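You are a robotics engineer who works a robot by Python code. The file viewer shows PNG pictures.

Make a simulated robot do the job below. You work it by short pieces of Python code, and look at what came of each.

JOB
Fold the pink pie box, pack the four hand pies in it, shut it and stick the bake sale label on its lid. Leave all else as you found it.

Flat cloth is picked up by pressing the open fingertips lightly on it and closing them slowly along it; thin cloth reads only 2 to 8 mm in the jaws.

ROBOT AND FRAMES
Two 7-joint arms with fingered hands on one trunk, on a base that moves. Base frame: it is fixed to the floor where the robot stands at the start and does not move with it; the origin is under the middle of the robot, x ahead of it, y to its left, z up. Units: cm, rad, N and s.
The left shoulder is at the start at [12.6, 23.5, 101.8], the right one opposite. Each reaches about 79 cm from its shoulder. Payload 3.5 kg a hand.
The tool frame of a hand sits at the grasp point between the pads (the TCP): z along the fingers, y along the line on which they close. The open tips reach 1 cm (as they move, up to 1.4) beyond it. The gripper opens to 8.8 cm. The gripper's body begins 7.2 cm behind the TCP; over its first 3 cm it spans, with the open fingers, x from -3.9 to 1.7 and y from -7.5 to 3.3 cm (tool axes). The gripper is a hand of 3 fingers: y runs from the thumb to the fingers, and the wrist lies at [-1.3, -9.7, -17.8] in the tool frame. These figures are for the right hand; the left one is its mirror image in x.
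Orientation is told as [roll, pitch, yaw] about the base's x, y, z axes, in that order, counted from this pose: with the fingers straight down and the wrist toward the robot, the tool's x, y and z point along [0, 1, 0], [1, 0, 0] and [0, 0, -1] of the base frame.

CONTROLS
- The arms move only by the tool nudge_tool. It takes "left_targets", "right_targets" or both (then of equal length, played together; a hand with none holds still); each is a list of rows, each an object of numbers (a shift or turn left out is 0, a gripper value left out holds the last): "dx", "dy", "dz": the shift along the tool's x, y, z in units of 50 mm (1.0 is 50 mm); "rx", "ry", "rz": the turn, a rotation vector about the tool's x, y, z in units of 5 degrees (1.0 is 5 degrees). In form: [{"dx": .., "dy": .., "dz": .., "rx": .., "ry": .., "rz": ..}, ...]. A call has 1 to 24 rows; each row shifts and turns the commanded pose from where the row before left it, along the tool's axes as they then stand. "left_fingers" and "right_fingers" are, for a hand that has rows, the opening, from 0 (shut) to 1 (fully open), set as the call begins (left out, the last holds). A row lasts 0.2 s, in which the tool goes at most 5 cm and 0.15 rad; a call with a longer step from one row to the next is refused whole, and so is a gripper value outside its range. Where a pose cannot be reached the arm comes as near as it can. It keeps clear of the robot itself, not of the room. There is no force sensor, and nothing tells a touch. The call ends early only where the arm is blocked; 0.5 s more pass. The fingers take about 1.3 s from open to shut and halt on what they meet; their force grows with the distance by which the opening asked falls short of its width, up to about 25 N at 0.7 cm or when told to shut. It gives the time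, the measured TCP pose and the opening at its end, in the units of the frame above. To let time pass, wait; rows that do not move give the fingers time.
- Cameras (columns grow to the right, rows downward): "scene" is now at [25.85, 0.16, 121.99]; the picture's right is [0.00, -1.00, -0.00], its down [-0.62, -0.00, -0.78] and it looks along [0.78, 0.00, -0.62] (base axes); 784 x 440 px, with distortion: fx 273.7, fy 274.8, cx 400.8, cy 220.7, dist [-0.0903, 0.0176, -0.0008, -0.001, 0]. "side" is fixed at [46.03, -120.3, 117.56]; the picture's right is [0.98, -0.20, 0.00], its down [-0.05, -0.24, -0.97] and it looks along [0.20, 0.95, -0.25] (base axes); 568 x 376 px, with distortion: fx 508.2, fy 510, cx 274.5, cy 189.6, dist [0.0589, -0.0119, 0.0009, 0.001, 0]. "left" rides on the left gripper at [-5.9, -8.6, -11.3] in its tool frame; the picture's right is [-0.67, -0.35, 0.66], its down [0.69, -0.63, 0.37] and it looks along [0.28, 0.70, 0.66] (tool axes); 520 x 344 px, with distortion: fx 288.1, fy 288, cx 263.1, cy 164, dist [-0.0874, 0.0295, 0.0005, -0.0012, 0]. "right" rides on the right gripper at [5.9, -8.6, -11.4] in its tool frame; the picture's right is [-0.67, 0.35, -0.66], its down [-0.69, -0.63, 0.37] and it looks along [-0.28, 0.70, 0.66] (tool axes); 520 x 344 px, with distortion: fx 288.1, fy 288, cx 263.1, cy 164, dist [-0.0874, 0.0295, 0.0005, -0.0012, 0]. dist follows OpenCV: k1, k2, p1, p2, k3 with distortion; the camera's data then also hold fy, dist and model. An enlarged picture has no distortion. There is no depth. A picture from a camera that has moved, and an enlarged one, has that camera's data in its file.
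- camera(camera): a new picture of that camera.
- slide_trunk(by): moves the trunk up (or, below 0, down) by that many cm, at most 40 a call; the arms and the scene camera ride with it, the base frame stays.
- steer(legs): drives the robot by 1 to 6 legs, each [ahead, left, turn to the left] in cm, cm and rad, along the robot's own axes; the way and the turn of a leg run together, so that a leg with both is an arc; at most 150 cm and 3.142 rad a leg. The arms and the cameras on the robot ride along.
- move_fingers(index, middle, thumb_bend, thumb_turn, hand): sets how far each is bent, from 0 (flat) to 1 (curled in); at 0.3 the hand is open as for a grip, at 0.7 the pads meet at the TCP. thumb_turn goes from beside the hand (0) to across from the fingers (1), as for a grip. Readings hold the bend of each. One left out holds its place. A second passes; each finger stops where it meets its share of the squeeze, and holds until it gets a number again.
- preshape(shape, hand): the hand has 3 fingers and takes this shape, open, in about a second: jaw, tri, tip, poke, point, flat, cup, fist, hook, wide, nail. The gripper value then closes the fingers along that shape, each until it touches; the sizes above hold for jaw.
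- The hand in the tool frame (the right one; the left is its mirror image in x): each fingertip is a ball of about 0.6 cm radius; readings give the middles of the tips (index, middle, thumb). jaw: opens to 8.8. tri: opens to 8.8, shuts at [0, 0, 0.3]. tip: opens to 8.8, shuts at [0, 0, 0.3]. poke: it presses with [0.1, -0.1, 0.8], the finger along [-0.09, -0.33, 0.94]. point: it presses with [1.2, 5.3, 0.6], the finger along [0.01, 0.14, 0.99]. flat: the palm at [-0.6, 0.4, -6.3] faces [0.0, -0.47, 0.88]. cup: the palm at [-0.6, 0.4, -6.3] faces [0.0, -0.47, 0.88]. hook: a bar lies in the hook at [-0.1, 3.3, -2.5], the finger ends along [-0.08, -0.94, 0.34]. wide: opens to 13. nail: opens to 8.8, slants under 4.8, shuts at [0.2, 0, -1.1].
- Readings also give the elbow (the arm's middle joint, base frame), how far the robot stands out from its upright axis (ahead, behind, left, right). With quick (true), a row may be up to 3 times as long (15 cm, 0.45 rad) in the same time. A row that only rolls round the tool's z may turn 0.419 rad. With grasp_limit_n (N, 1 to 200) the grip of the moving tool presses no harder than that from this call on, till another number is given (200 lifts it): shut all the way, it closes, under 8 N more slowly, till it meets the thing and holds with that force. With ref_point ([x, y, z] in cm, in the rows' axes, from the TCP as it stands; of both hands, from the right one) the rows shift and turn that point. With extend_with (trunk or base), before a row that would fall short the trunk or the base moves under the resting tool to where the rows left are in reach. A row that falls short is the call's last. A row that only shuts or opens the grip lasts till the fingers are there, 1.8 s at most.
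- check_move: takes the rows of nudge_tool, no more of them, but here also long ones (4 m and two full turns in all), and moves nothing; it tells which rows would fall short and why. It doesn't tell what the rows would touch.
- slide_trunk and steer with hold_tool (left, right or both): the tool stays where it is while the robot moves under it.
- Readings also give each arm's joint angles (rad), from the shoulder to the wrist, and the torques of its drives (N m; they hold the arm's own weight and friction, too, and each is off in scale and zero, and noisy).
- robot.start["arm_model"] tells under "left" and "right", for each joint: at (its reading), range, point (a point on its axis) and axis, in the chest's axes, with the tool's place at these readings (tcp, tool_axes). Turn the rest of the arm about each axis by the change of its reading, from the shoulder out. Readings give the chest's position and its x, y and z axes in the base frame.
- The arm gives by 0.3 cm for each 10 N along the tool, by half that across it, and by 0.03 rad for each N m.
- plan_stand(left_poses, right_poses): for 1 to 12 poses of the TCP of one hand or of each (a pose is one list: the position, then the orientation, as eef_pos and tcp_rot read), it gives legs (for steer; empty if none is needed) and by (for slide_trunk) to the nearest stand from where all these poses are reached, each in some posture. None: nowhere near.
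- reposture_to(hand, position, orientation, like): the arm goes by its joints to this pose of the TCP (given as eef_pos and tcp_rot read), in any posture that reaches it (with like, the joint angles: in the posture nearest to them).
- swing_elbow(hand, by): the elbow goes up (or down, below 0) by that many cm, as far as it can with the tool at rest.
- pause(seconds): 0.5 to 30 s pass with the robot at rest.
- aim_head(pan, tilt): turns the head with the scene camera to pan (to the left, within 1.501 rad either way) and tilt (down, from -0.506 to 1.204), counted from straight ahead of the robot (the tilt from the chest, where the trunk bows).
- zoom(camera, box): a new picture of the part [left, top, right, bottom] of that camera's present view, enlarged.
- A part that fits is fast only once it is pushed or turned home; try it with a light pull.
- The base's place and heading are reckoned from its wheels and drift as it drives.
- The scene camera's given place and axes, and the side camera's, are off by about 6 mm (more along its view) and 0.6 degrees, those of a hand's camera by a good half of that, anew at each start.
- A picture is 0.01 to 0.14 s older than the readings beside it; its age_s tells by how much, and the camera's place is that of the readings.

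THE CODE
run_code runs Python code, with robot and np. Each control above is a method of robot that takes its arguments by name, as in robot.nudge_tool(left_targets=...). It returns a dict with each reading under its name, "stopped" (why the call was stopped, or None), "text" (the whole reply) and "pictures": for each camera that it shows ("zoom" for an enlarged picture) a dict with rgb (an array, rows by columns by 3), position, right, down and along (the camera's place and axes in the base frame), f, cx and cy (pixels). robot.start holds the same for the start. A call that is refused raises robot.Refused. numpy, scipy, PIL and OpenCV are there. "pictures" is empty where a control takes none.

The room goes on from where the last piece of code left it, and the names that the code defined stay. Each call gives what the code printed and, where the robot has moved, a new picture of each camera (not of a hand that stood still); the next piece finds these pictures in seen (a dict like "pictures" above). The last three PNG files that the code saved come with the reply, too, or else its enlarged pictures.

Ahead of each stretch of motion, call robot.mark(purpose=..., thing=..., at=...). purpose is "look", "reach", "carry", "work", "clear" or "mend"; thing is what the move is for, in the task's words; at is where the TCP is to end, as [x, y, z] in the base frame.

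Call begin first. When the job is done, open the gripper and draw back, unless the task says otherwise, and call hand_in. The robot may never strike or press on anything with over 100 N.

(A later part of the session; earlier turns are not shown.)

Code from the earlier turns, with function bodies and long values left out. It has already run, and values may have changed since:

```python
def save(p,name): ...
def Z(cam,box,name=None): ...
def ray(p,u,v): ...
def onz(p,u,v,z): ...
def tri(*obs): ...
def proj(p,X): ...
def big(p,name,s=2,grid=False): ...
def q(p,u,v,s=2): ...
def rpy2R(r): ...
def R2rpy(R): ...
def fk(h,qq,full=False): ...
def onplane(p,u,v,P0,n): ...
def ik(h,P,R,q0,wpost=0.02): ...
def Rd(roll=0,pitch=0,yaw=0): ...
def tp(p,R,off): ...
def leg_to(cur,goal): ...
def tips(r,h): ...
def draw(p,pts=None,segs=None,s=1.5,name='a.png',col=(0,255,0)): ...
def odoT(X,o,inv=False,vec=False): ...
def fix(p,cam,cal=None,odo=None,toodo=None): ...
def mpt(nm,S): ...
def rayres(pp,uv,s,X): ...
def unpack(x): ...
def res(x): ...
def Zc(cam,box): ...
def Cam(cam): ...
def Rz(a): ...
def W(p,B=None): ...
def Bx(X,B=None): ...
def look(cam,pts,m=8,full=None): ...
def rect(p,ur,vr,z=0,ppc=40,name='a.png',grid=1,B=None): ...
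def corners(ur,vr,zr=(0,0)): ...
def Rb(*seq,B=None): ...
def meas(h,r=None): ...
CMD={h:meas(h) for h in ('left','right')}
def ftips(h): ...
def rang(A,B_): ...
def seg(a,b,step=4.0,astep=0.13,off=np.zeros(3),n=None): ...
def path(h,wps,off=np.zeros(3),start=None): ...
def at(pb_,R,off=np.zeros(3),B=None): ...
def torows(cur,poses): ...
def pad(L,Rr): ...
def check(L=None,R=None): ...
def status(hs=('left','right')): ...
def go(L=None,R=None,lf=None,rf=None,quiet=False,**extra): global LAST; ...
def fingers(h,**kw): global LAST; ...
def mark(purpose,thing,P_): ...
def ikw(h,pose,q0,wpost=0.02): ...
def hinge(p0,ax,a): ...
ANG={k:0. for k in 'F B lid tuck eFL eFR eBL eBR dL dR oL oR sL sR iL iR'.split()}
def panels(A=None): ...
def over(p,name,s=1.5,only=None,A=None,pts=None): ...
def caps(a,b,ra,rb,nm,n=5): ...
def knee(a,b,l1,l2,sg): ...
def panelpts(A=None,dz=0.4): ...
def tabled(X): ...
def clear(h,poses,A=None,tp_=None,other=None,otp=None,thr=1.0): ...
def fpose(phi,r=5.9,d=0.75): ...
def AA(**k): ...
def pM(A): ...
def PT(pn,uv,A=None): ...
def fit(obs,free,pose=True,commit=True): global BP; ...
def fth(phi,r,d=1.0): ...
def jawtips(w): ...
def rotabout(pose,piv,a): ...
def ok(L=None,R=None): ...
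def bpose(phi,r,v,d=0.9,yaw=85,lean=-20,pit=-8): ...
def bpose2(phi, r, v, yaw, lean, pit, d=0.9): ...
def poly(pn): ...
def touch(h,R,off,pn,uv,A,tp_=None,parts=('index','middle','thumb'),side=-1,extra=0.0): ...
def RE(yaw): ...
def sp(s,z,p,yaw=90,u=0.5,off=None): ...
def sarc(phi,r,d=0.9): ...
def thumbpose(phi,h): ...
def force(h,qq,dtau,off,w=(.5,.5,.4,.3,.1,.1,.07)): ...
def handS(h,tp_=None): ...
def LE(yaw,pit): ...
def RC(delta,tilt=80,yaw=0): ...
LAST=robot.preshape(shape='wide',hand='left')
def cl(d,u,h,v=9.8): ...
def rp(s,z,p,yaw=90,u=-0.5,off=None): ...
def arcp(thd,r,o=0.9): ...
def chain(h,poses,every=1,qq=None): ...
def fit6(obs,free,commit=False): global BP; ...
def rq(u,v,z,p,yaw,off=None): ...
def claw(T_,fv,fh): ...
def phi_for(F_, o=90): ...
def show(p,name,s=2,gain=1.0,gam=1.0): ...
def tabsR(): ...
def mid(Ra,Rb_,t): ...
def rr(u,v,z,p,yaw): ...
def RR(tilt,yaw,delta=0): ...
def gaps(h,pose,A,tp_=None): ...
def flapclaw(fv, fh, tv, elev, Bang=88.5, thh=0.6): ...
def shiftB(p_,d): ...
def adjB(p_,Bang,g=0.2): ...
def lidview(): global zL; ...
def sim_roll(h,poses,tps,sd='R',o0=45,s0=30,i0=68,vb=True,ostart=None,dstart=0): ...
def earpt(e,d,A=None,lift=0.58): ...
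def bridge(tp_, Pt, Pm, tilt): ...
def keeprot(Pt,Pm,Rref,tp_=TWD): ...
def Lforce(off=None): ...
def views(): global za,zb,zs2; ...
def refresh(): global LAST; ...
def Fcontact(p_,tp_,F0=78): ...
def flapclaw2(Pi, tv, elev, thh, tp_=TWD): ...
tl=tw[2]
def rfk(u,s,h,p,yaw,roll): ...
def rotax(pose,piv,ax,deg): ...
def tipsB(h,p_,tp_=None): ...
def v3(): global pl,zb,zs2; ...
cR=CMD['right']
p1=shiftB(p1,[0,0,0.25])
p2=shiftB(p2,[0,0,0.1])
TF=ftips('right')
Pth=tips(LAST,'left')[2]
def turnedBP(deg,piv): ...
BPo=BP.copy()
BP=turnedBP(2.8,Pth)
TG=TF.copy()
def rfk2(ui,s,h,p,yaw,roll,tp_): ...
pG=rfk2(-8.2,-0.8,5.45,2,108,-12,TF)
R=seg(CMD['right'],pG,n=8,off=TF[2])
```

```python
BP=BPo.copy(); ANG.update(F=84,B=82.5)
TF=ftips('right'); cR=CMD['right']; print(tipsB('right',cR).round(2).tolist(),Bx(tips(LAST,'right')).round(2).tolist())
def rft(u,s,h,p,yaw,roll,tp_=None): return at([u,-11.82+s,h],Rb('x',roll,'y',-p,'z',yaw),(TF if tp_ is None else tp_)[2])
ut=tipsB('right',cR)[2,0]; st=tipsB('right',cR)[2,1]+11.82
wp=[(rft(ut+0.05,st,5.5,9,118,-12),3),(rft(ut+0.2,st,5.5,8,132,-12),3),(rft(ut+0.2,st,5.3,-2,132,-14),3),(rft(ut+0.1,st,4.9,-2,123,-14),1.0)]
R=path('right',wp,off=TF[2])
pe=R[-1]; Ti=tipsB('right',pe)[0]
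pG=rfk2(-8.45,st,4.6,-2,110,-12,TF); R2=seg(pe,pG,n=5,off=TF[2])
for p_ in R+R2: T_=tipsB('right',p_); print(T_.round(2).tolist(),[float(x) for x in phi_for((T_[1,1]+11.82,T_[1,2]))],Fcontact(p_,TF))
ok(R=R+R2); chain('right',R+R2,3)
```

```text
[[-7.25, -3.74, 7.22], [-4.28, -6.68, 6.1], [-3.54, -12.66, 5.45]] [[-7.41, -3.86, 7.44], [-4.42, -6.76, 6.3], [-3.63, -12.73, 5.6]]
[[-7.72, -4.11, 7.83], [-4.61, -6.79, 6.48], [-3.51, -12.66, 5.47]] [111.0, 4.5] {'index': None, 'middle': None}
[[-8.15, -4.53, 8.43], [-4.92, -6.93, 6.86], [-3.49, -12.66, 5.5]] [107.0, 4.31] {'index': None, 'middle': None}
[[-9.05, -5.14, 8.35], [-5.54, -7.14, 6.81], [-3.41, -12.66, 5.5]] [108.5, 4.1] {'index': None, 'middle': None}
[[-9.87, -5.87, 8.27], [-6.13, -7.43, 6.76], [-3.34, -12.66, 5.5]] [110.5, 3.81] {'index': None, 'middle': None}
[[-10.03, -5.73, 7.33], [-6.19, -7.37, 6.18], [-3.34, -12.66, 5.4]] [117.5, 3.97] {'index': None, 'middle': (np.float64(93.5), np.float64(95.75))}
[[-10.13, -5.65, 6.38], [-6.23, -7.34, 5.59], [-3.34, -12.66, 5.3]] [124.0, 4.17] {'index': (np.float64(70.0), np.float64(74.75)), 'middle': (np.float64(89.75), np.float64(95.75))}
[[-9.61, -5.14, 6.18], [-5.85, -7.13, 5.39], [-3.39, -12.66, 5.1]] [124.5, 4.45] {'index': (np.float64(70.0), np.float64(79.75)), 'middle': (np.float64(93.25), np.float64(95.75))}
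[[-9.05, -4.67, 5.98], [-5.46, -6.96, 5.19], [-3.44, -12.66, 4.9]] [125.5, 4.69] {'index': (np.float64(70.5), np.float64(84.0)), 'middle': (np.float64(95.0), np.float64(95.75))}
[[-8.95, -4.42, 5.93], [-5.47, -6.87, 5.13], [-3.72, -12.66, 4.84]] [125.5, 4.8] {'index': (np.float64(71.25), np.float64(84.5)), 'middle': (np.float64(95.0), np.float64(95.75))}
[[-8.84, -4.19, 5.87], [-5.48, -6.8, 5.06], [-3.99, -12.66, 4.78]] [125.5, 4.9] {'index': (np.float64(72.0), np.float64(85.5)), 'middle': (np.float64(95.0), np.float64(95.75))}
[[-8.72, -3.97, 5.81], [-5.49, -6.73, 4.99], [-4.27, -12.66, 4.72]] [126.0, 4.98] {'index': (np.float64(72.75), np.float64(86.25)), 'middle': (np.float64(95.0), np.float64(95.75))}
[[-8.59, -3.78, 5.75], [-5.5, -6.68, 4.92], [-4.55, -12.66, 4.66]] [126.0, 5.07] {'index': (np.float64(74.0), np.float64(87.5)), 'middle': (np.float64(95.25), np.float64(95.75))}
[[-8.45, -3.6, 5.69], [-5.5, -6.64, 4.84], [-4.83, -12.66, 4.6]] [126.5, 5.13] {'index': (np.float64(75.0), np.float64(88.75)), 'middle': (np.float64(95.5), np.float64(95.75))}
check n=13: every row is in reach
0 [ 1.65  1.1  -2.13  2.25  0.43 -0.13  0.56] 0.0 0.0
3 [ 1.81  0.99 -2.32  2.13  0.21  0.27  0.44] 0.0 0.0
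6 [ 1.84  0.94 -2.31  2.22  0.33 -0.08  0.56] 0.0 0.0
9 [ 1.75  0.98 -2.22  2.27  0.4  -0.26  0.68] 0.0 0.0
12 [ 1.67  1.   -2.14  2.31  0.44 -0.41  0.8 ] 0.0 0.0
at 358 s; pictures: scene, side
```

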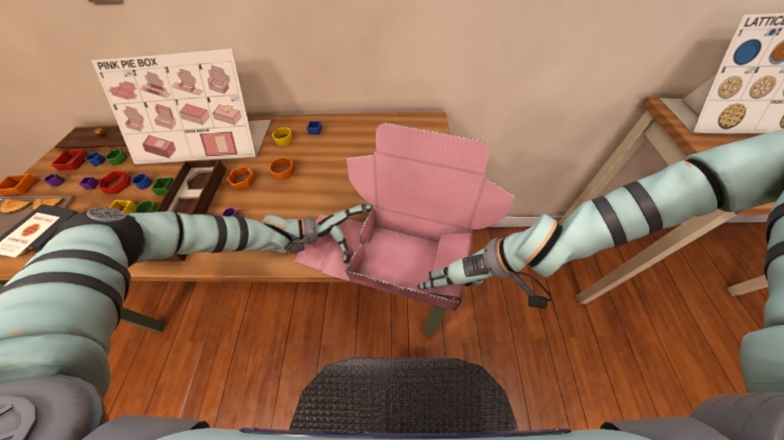

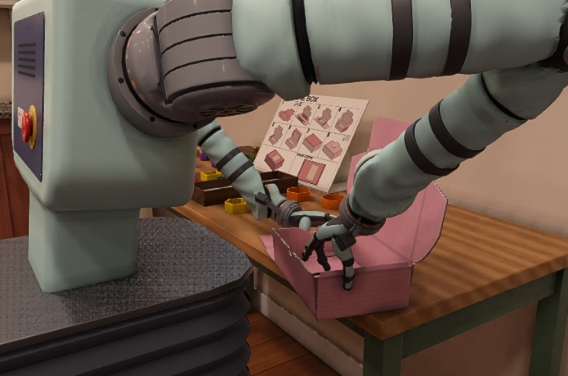

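```python
Pth=tips(LAST,'left')[2]
pL=rotax(CMD['left'],Pth,[0,0,1],-2.6); print(tipsB('left',CMD['left']).round(2).tolist(),tipsB('left',pL).round(2).tolist())
mark('work','pie box: hold front and back walls upright',pG[0])
go(L=[CMD['left']]*12+seg(CMD['left'],pL,n=3),R=R+R2); print(ftips('right'),ftips('left'),Lforce(tl)); ANG.update(F=89,B=87.5,sR=55,iR=71); v3()
```

```text
[[9.57, 10.7, 5.0], [10.89, 11.0, 3.56], [-3.53, 14.46, 0.26]] [[9.39, 10.11, 5.0], [10.72, 10.34, 3.56], [-3.53, 14.46, 0.26]]
t 361.2
left tcp [ 3.04 11.69  1.63] err [-0.23  0.09  0.32] [0.1 0.7 0.2] w 13.7 bend [0.01, 0.1, 0.0, 1.0]
   tips [[10.11, 10.79, 5.74], [10.52, 10.46, 3.8], [-3.65, 14.51, 0.62]] tq [10.19, 4.79, 2.29, -0.95, -0.49, -0.7, -0.49] q [1.13, 0.88, -1.8, 1.37, 0.44, 0.83, 1.2] elb [-22.  38.  29.]
right tcp [ -5.28 -10.11   5.12] err [ 0.09 -0.13  0.1 ] [ 0.2 -0.2  0.2] w 8.31 bend [0.11, 0.48, 0.58, 0.97]
   tips [[-8.42, -3.66, 5.8], [-5.46, -7.02, 4.87], [-4.73, -12.79, 4.69]] tq [6.23, 2.19, 2.8, 0.72, 0.02, -0.07, 0.06] q [1.66, 1.02, -2.12, 2.33, 0.47, -0.44, 0.76] elb [  3. -40.  43.]
[[ 0.52  7.11 -1.05]
 [-0.84  2.97  0.34]
 [ 0.51 -2.69  0.42]] [[-0.67  7.98 -1.9 ]
 [ 0.88  7.81 -0.62]
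 [-0.73 -7.16 -1.39]] (array([-0.834,  1.737,  8.06 ]), array([ 0.77, -0.22, -0.36, -0.04, -0.06,  0.04, -0.03]))
at 361 s; pictures: scene, right, left, side, a.png, b.png, c.png
```

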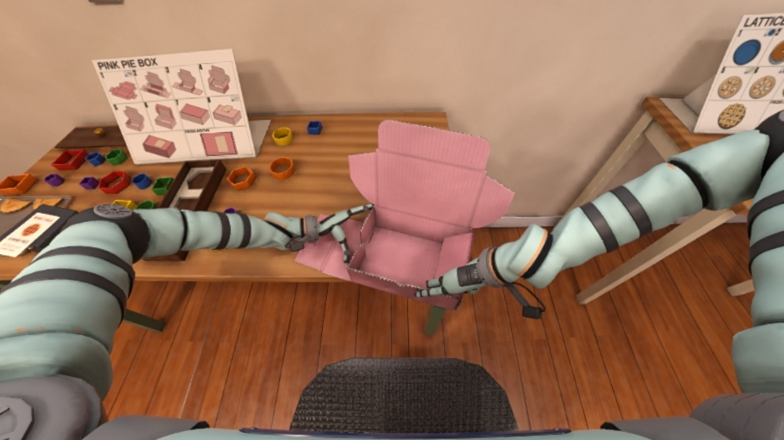

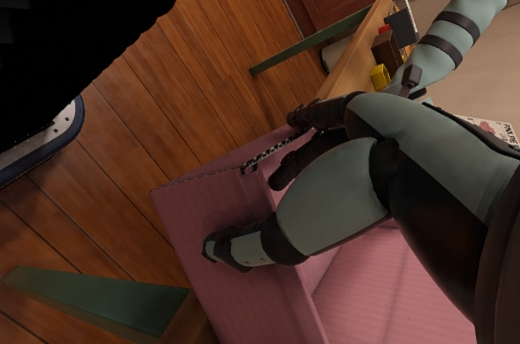

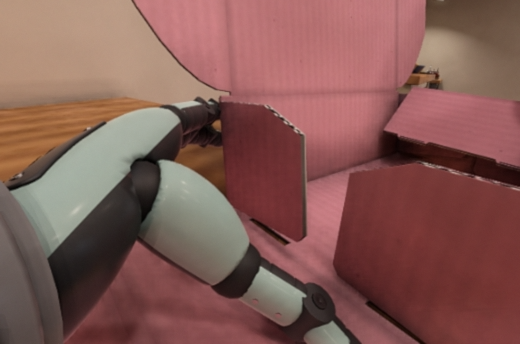

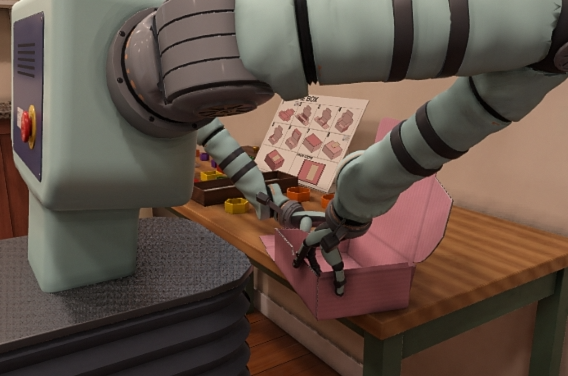

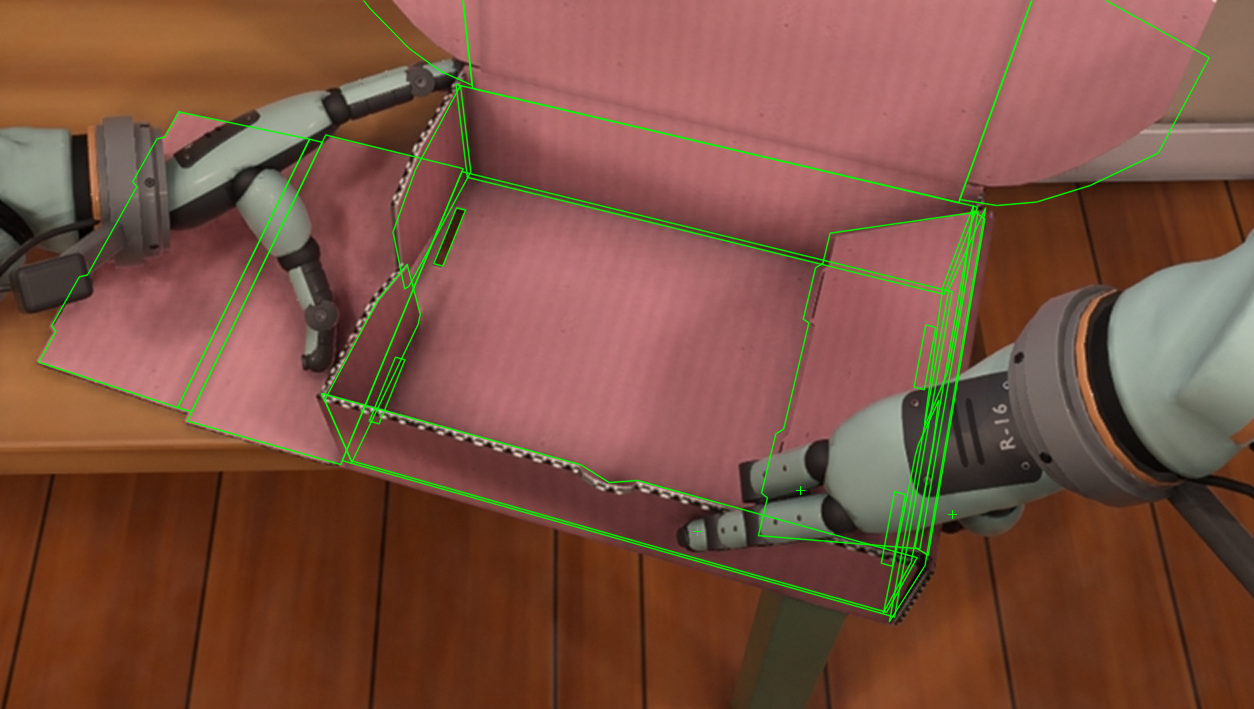

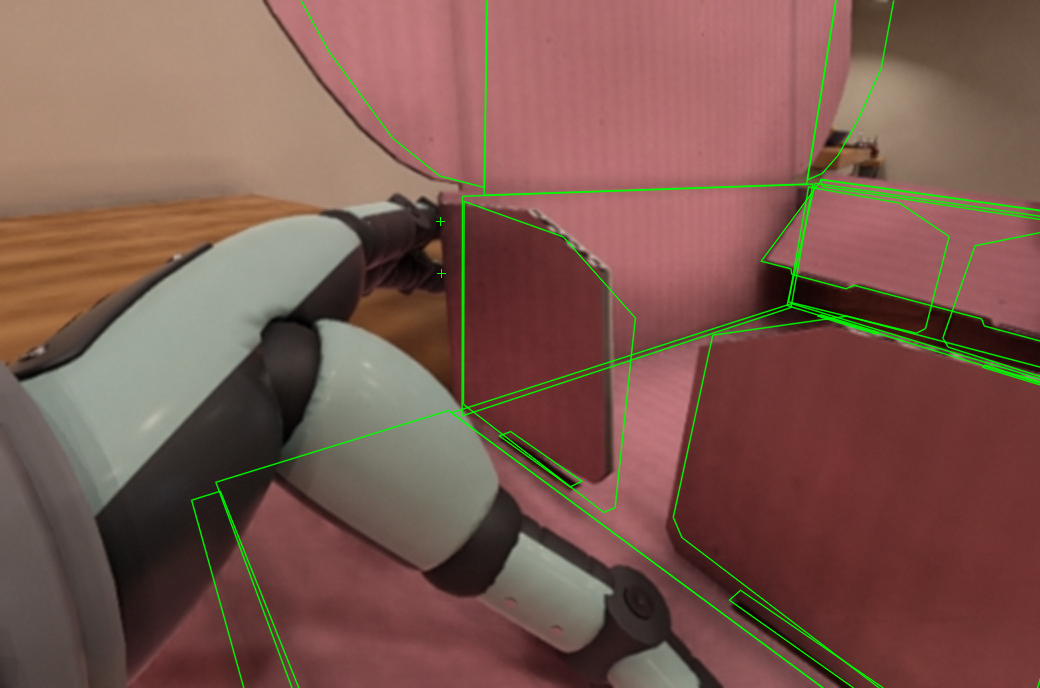

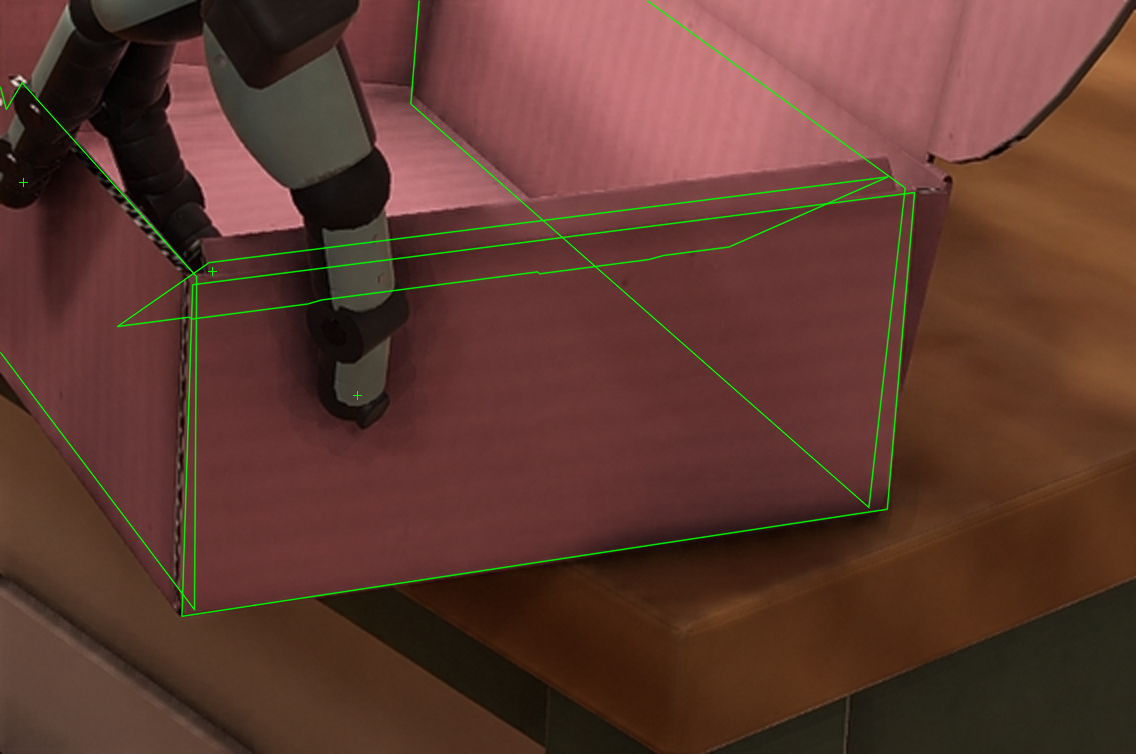

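```python
mark('work','pie box: bring the back wall upright',CMD['left'][0])
fingers('right',middle=0.29)
go(L=[CMD['left']]*4,lf=1.0); print(LAST['left_shape'],ftips('right'),ftips('left'),Lforce(tl)); ANG.update(B=86.5,sR=50,iR=66); v3()
```

```text
right [0.09, 0.29, 0.58, 0.96] [[0.46, 7.23, -1.09], [-0.93, 5.1, 0.36], [0.51, -2.69, 0.42]] None
t 364.0
left tcp [ 3.19 11.55  1.76] err [-0.08 -0.05  0.45] [0.2 1.2 0.6] w 12.99 bend [0.13, 0.15, 0.0, 1.0]
   tips [[9.5, 10.51, 5.1], [10.13, 10.99, 3.92], [-3.38, 14.39, 0.63]] tq [9.46, 6.17, 1.46, -2.13, -0.96, -1.68, -1.08] q [1.14, 0.88, -1.8, 1.38, 0.45, 0.82, 1.21] elb [-21.  38.  29.]
right tcp [ -5.41 -10.06   5.05] err [-0.04 -0.08  0.03] [ 0.  -0.1 -0.1] w 8.26 bend [0.13, 0.28, 0.57, 0.96]
   tips [[-8.78, -3.79, 5.45], [-6.46, -4.8, 4.73], [-4.88, -12.74, 4.63]] tq [7.25, 2.06, 3.76, 1.07, -0.12, 0.27, -0.11] q [1.66, 1.02, -2.12, 2.33, 0.47, -0.44, 0.76] elb [  3. -40.  42.]
wide [[ 0.87  7.02 -0.85]
 [-0.76  5.31  0.3 ]
 [ 0.51 -2.69  0.42]] [[-0.52  7.08 -1.32]
 [ 0.89  7.15 -1.14]
 [-0.5  -7.1  -1.36]] (array([-3.146,  0.456, 13.548]), array([ 1.31,  0.32,  0.05,  0.46, -0.17,  0.05, -0.14]))
at 364 s; pictures: scene, left, side, a.png, b.png, c.png
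```

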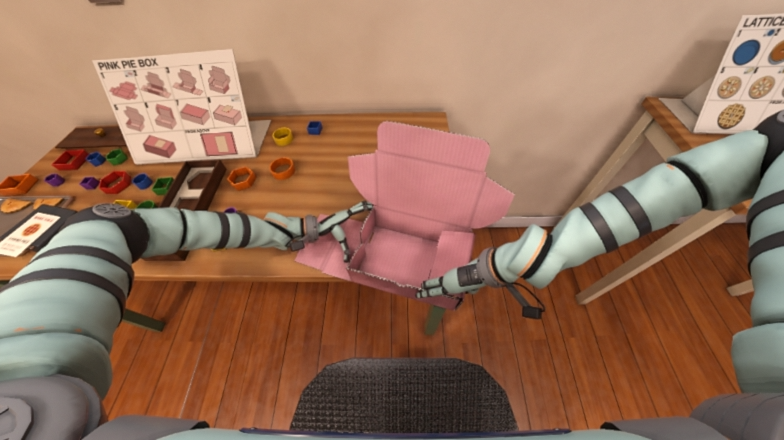

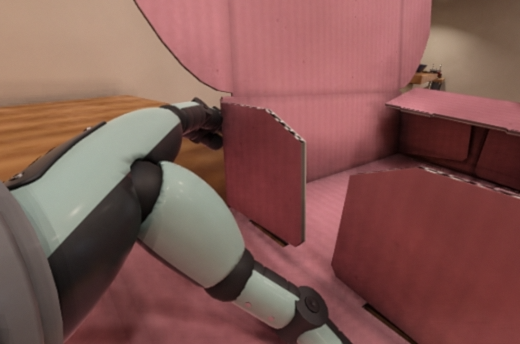

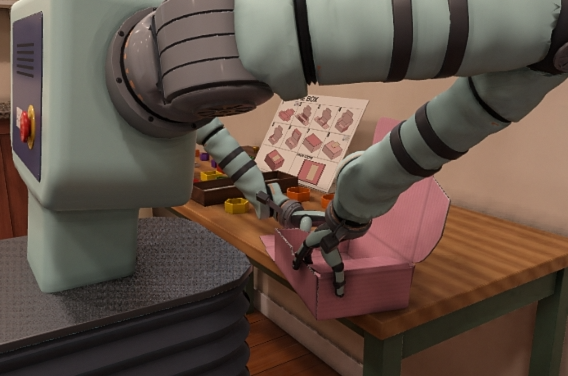

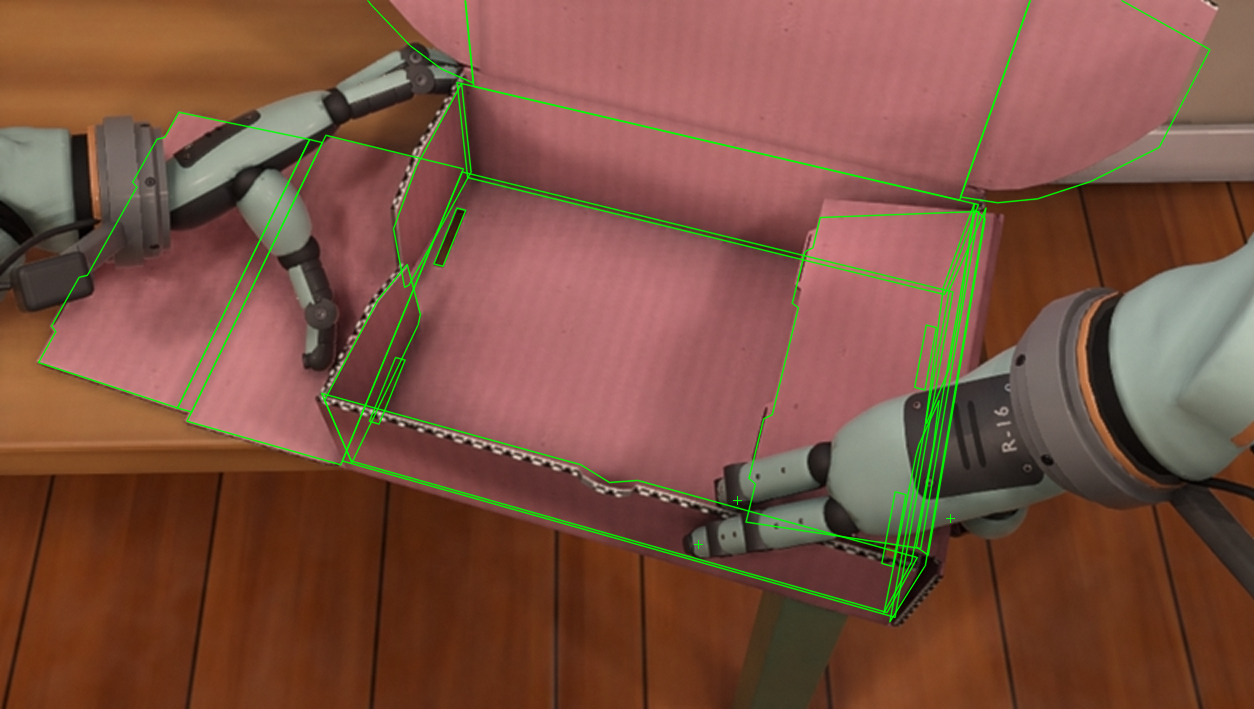

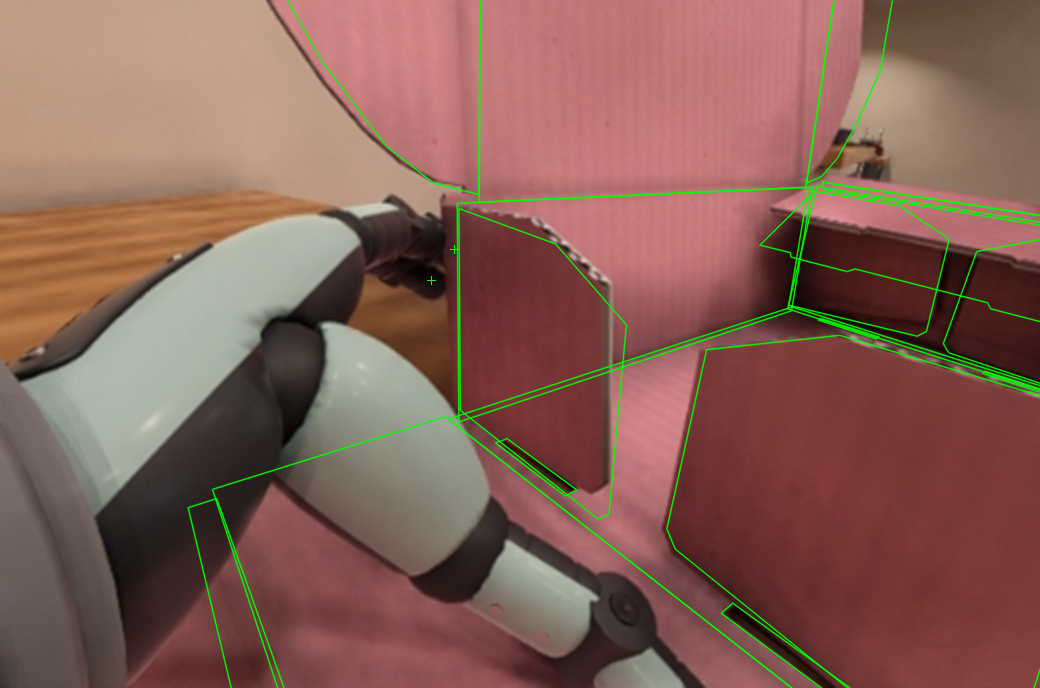

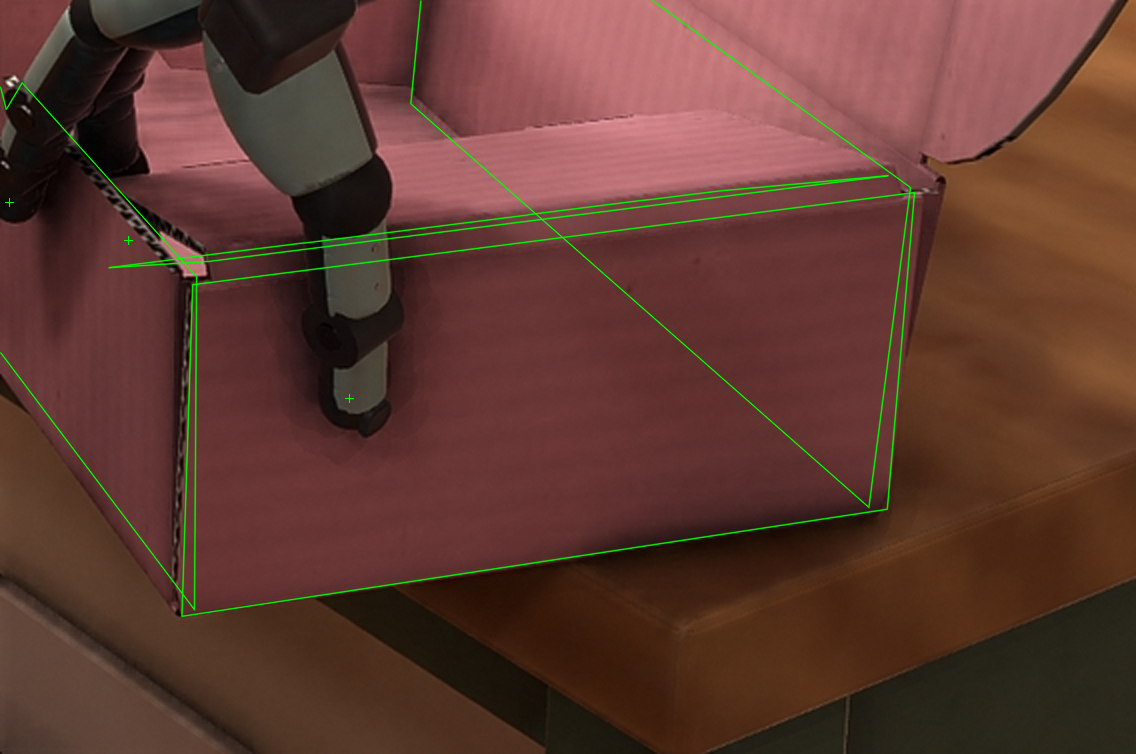

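```python
Pth=tips(LAST,'left')[2]
pL=rotax(rotax(CMD['left'],Pth,[0,0,1],-2.6),Pth,[0.1,-1,0],0.8); print(tipsB('left',CMD['left']).round(2).tolist(),tipsB('left',pL).round(2).tolist())
mark('work','pie box: bring the back wall upright',pL[0])
go(L=seg(CMD['left'],pL,n=3),quiet=True)
fingers('right',middle=0.19); status(); print(Lforce(tl)); ANG.update(B=87.5,sR=41,iR=60,oR=87.5); v3()
```

```text
[[9.5, 10.51, 4.78], [10.16, 10.97, 3.61], [-3.25, 14.51, 0.03]] [[9.25, 9.92, 4.95], [9.95, 10.35, 3.79], [-3.23, 14.5, 0.03]]
right [0.05, 0.23, 0.35, 0.97] [[0.63, 7.52, -1.39], [-0.64, 6.01, 0.16], [0.68, -2.7, 0.47]] None
left tcp [ 3.06 11.19  1.92] err [-0.07 -0.11  0.53] [0.6 2.2 1. ] w 12.96 bend [0.13, 0.15, 0.0, 1.0]
   tips [[9.28, 9.8, 5.15], [9.98, 10.35, 4.04], [-3.3, 14.46, 0.52]] tq [8.18, 5.76, 0.25, -2.98, -1.34, -2.44, -1.47] q [1.17, 0.87, -1.83, 1.36, 0.41, 0.85, 1.24] elb [-21.  38.  29.]
right tcp [ -5.41 -10.11   5.02] err [-0.04 -0.13 -0.  ] [ 0.1 -0.2  0. ] w 8.81 bend [0.05, 0.23, 0.35, 0.97]
   tips [[-8.85, -3.32, 5.98], [-6.84, -4.24, 4.79], [-5.01, -12.86, 4.51]] tq [7.63, 1.42, 3.98, 1.3, -0.11, 0.25, -0.05] q [1.66, 1.02, -2.12, 2.33, 0.47, -0.44, 0.76] elb [  3. -39.  42.]
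(array([-4.22 ,  0.784, 18.61 ]), array([ 1.4 ,  0.11, -0.06,  0.33, -0.18,  0.09, -0.15]))
at 367 s; pictures: scene, right, left, side, a.png, b.png, c.png
```

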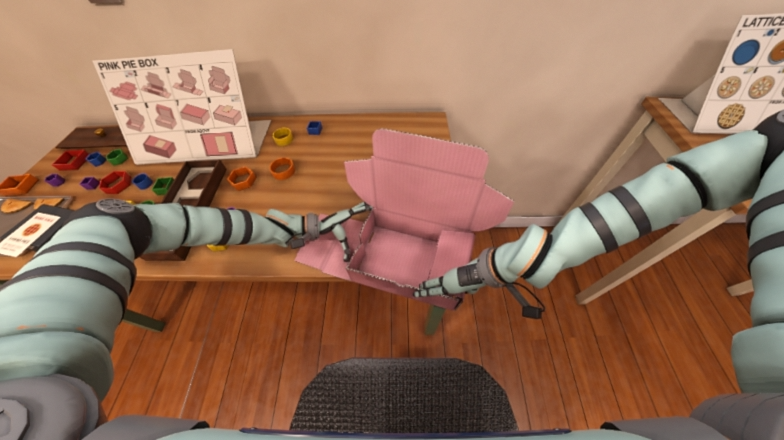

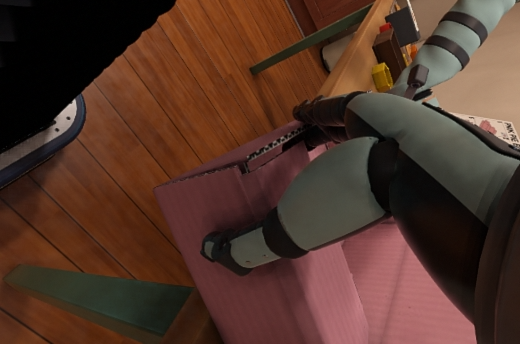

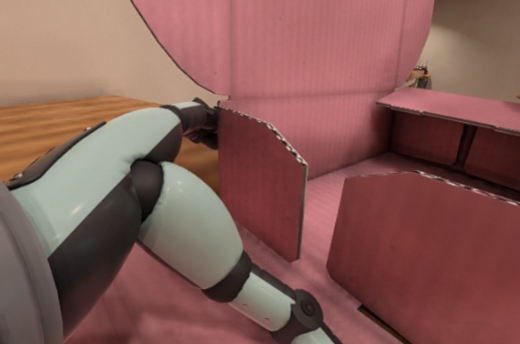

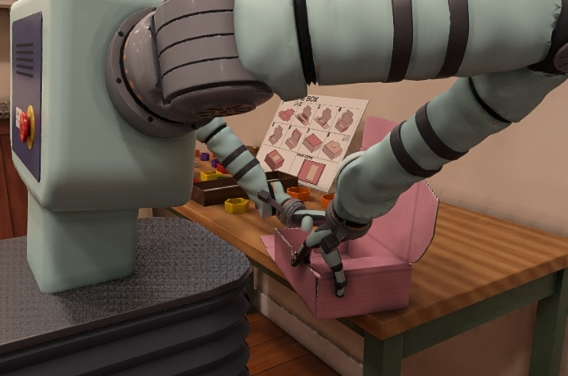

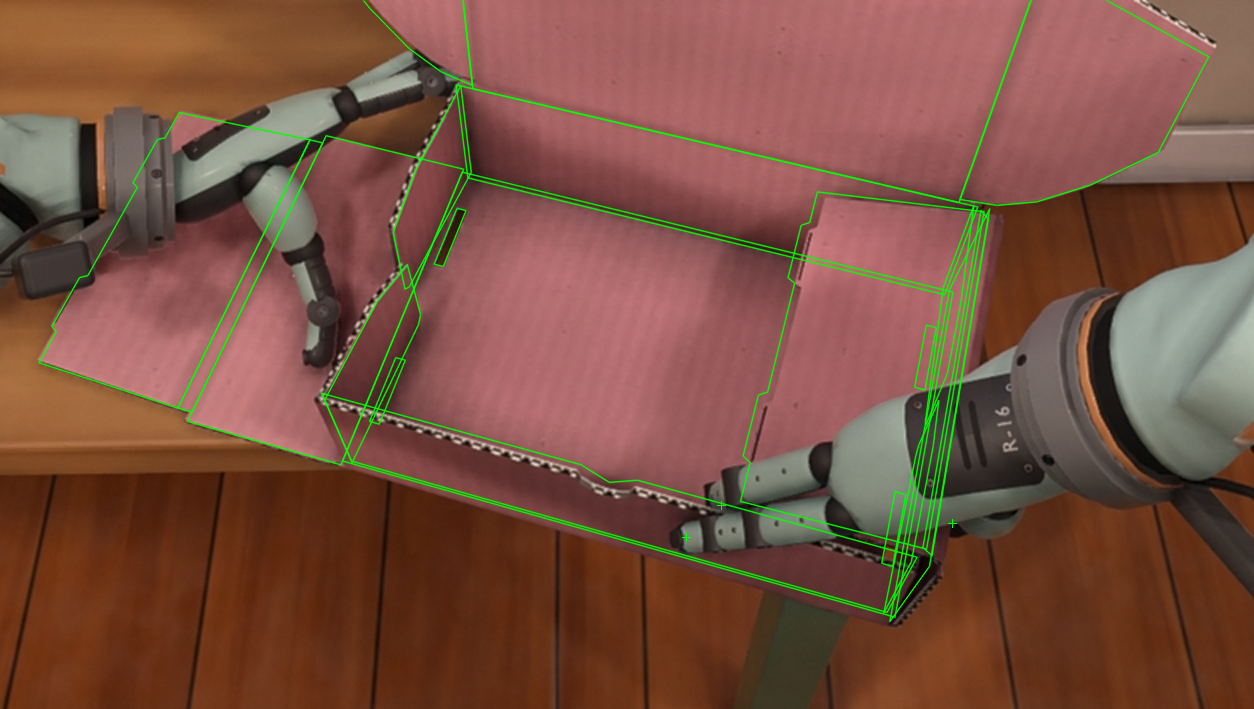

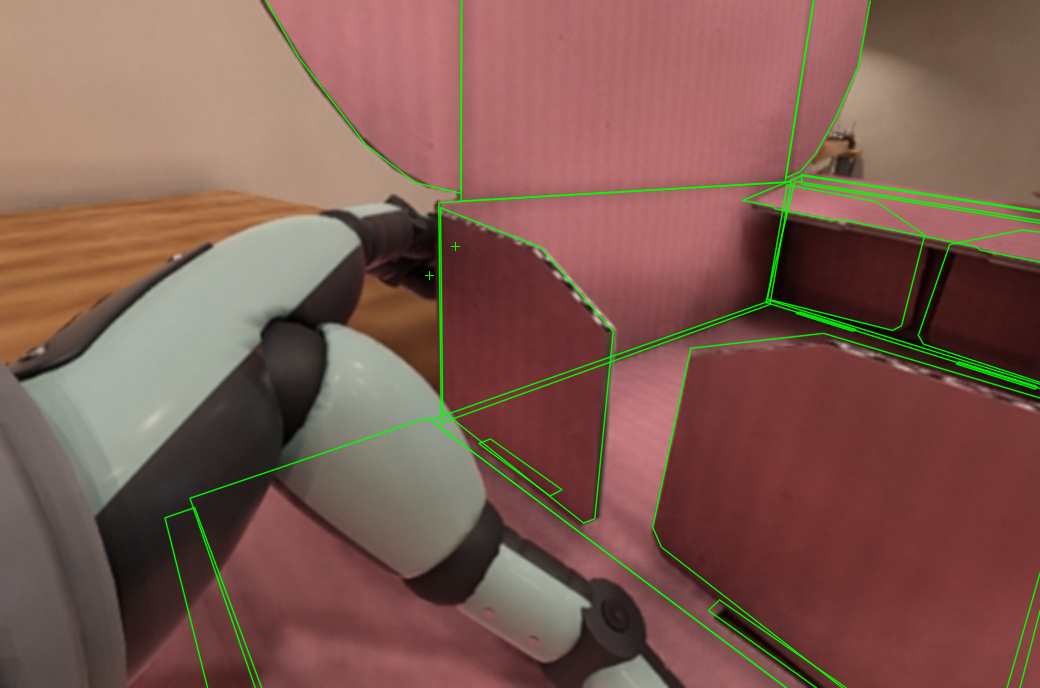

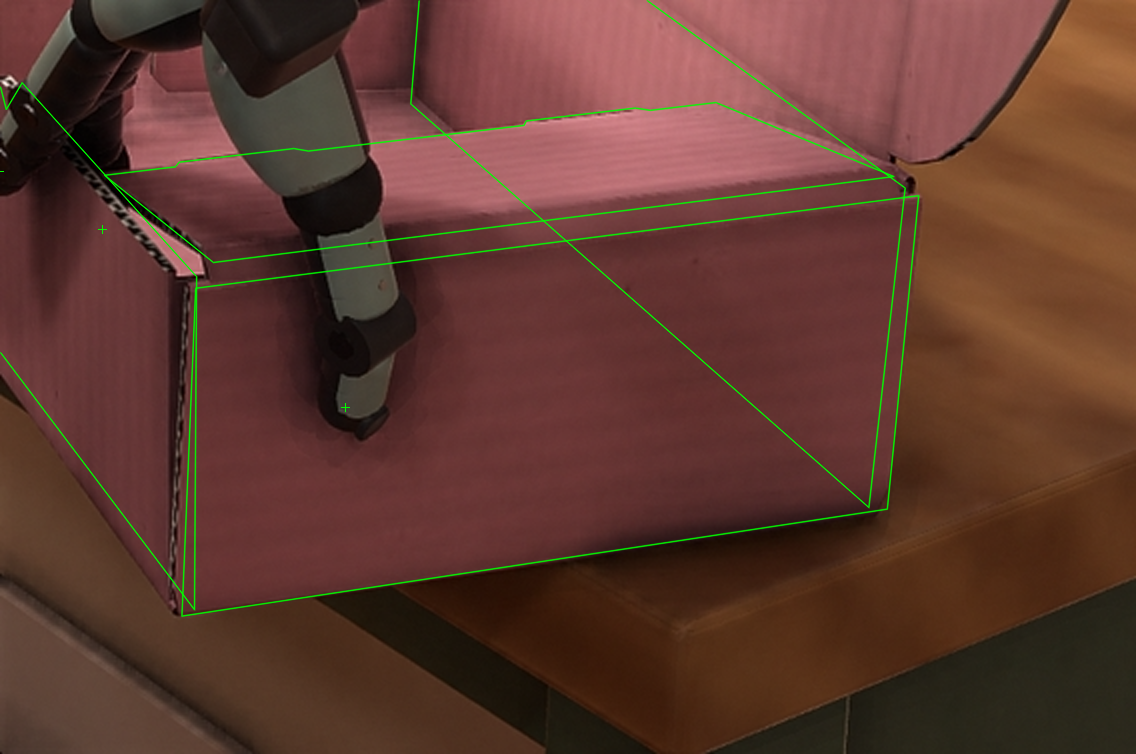

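```python
TF=ftips('right'); cR=CMD['right']; print(tipsB('right',cR).round(2).tolist())
R=path('right',[(rft(-4.95,-0.95,4.6,14,110,-12),3),(rft(-4.95,-1.1,4.7,26,110,-12),3),(rft(-4.45,-2.45,4.6,35,110,-12),1.2)],off=TF[2])
TG=np.array([[0.6,7.3,-1.35],[-0.88,4.2,0.35],[0.05,-0.95,0.3]])
for p_ in R: print(tipsB('right',p_).round(2).tolist())
print('after',tipsB('right',R[-1],TG).round(2).tolist())
if ok(R=R):
    mark('mend','pie box: put the middle finger back on top of the inner wall',R[-1][0])
    go(R=R,quiet=True)
    fingers('right',index=0.1,middle=0.37,thumb_bend=0.67,thumb_turn=1.0)
    go(R=[CMD['right']]*2); print(ftips('right')); ANG.update(F=80); v3()
```

```text
[[-8.8, -3.18, 5.99], [-6.8, -4.11, 4.79], [-4.97, -12.73, 4.52]]
[[-8.73, -3.37, 6.96], [-6.77, -4.18, 5.63], [-4.96, -12.74, 4.54]]
[[-8.64, -3.64, 7.92], [-6.72, -4.33, 6.46], [-4.96, -12.76, 4.57]]
[[-8.51, -3.98, 8.85], [-6.64, -4.54, 7.27], [-4.95, -12.77, 4.6]]
[[-8.34, -4.52, 9.86], [-6.53, -4.92, 8.17], [-4.95, -12.84, 4.65]]
[[-8.13, -5.16, 10.82], [-6.39, -5.38, 9.04], [-4.95, -12.92, 4.7]]
[[-7.71, -6.31, 11.41], [-6.01, -6.4, 9.57], [-4.7, -13.6, 4.65]]
[[-7.27, -7.5, 11.96], [-5.62, -7.46, 10.07], [-4.45, -14.27, 4.6]]
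after [[-7.18, -7.64, 11.81], [-4.89, -8.68, 8.92], [-4.34, -12.88, 5.85]]
check n=7: every row is in reach
right [0.09, 0.37, 0.76, 1.0] [[0.8, 7.22, -1.11], [-0.89, 4.17, 0.19], [-0.29, -0.64, 0.29]] None
t 371.2
left tcp [ 3.14 11.15  1.92] err [ 0.02 -0.15  0.53] [0.5 2.  0.7] w 12.98 bend [0.12, 0.15, 0.0, 1.0]
   tips [[9.48, 9.7, 5.17], [10.06, 10.27, 4.06], [-3.14, 14.48, 0.65]] tq [7.21, 4.82, 0.41, -2.41, -1.35, -1.93, -1.21] q [1.17, 0.87, -1.83, 1.35, 0.41, 0.85, 1.24] elb [-21.  38.  29.]
right tcp [ -4.4  -12.27   6.61] err [ 0.15  0.05 -0.03] [-0.2 -0.3  0.2] w 6.5 bend [0.09, 0.37, 0.76, 1.0]
   tips [[-7.24, -7.55, 11.48], [-4.74, -8.74, 8.99], [-3.94, -12.52, 6.06]] tq [5.35, 5.94, 3.94, 2.94, 0.21, 0.67, 0.0] q [0.91, 1.33, -1.54, 2.11, 0.07, 0.46, 0.38] elb [ -6. -52.  33.]
[[ 0.8   7.22 -1.11]
 [-0.89  4.17  0.19]
 [-0.29 -0.64  0.29]]
at 371 s; pictures: scene, right, side, a.png, b.png, c.png
```

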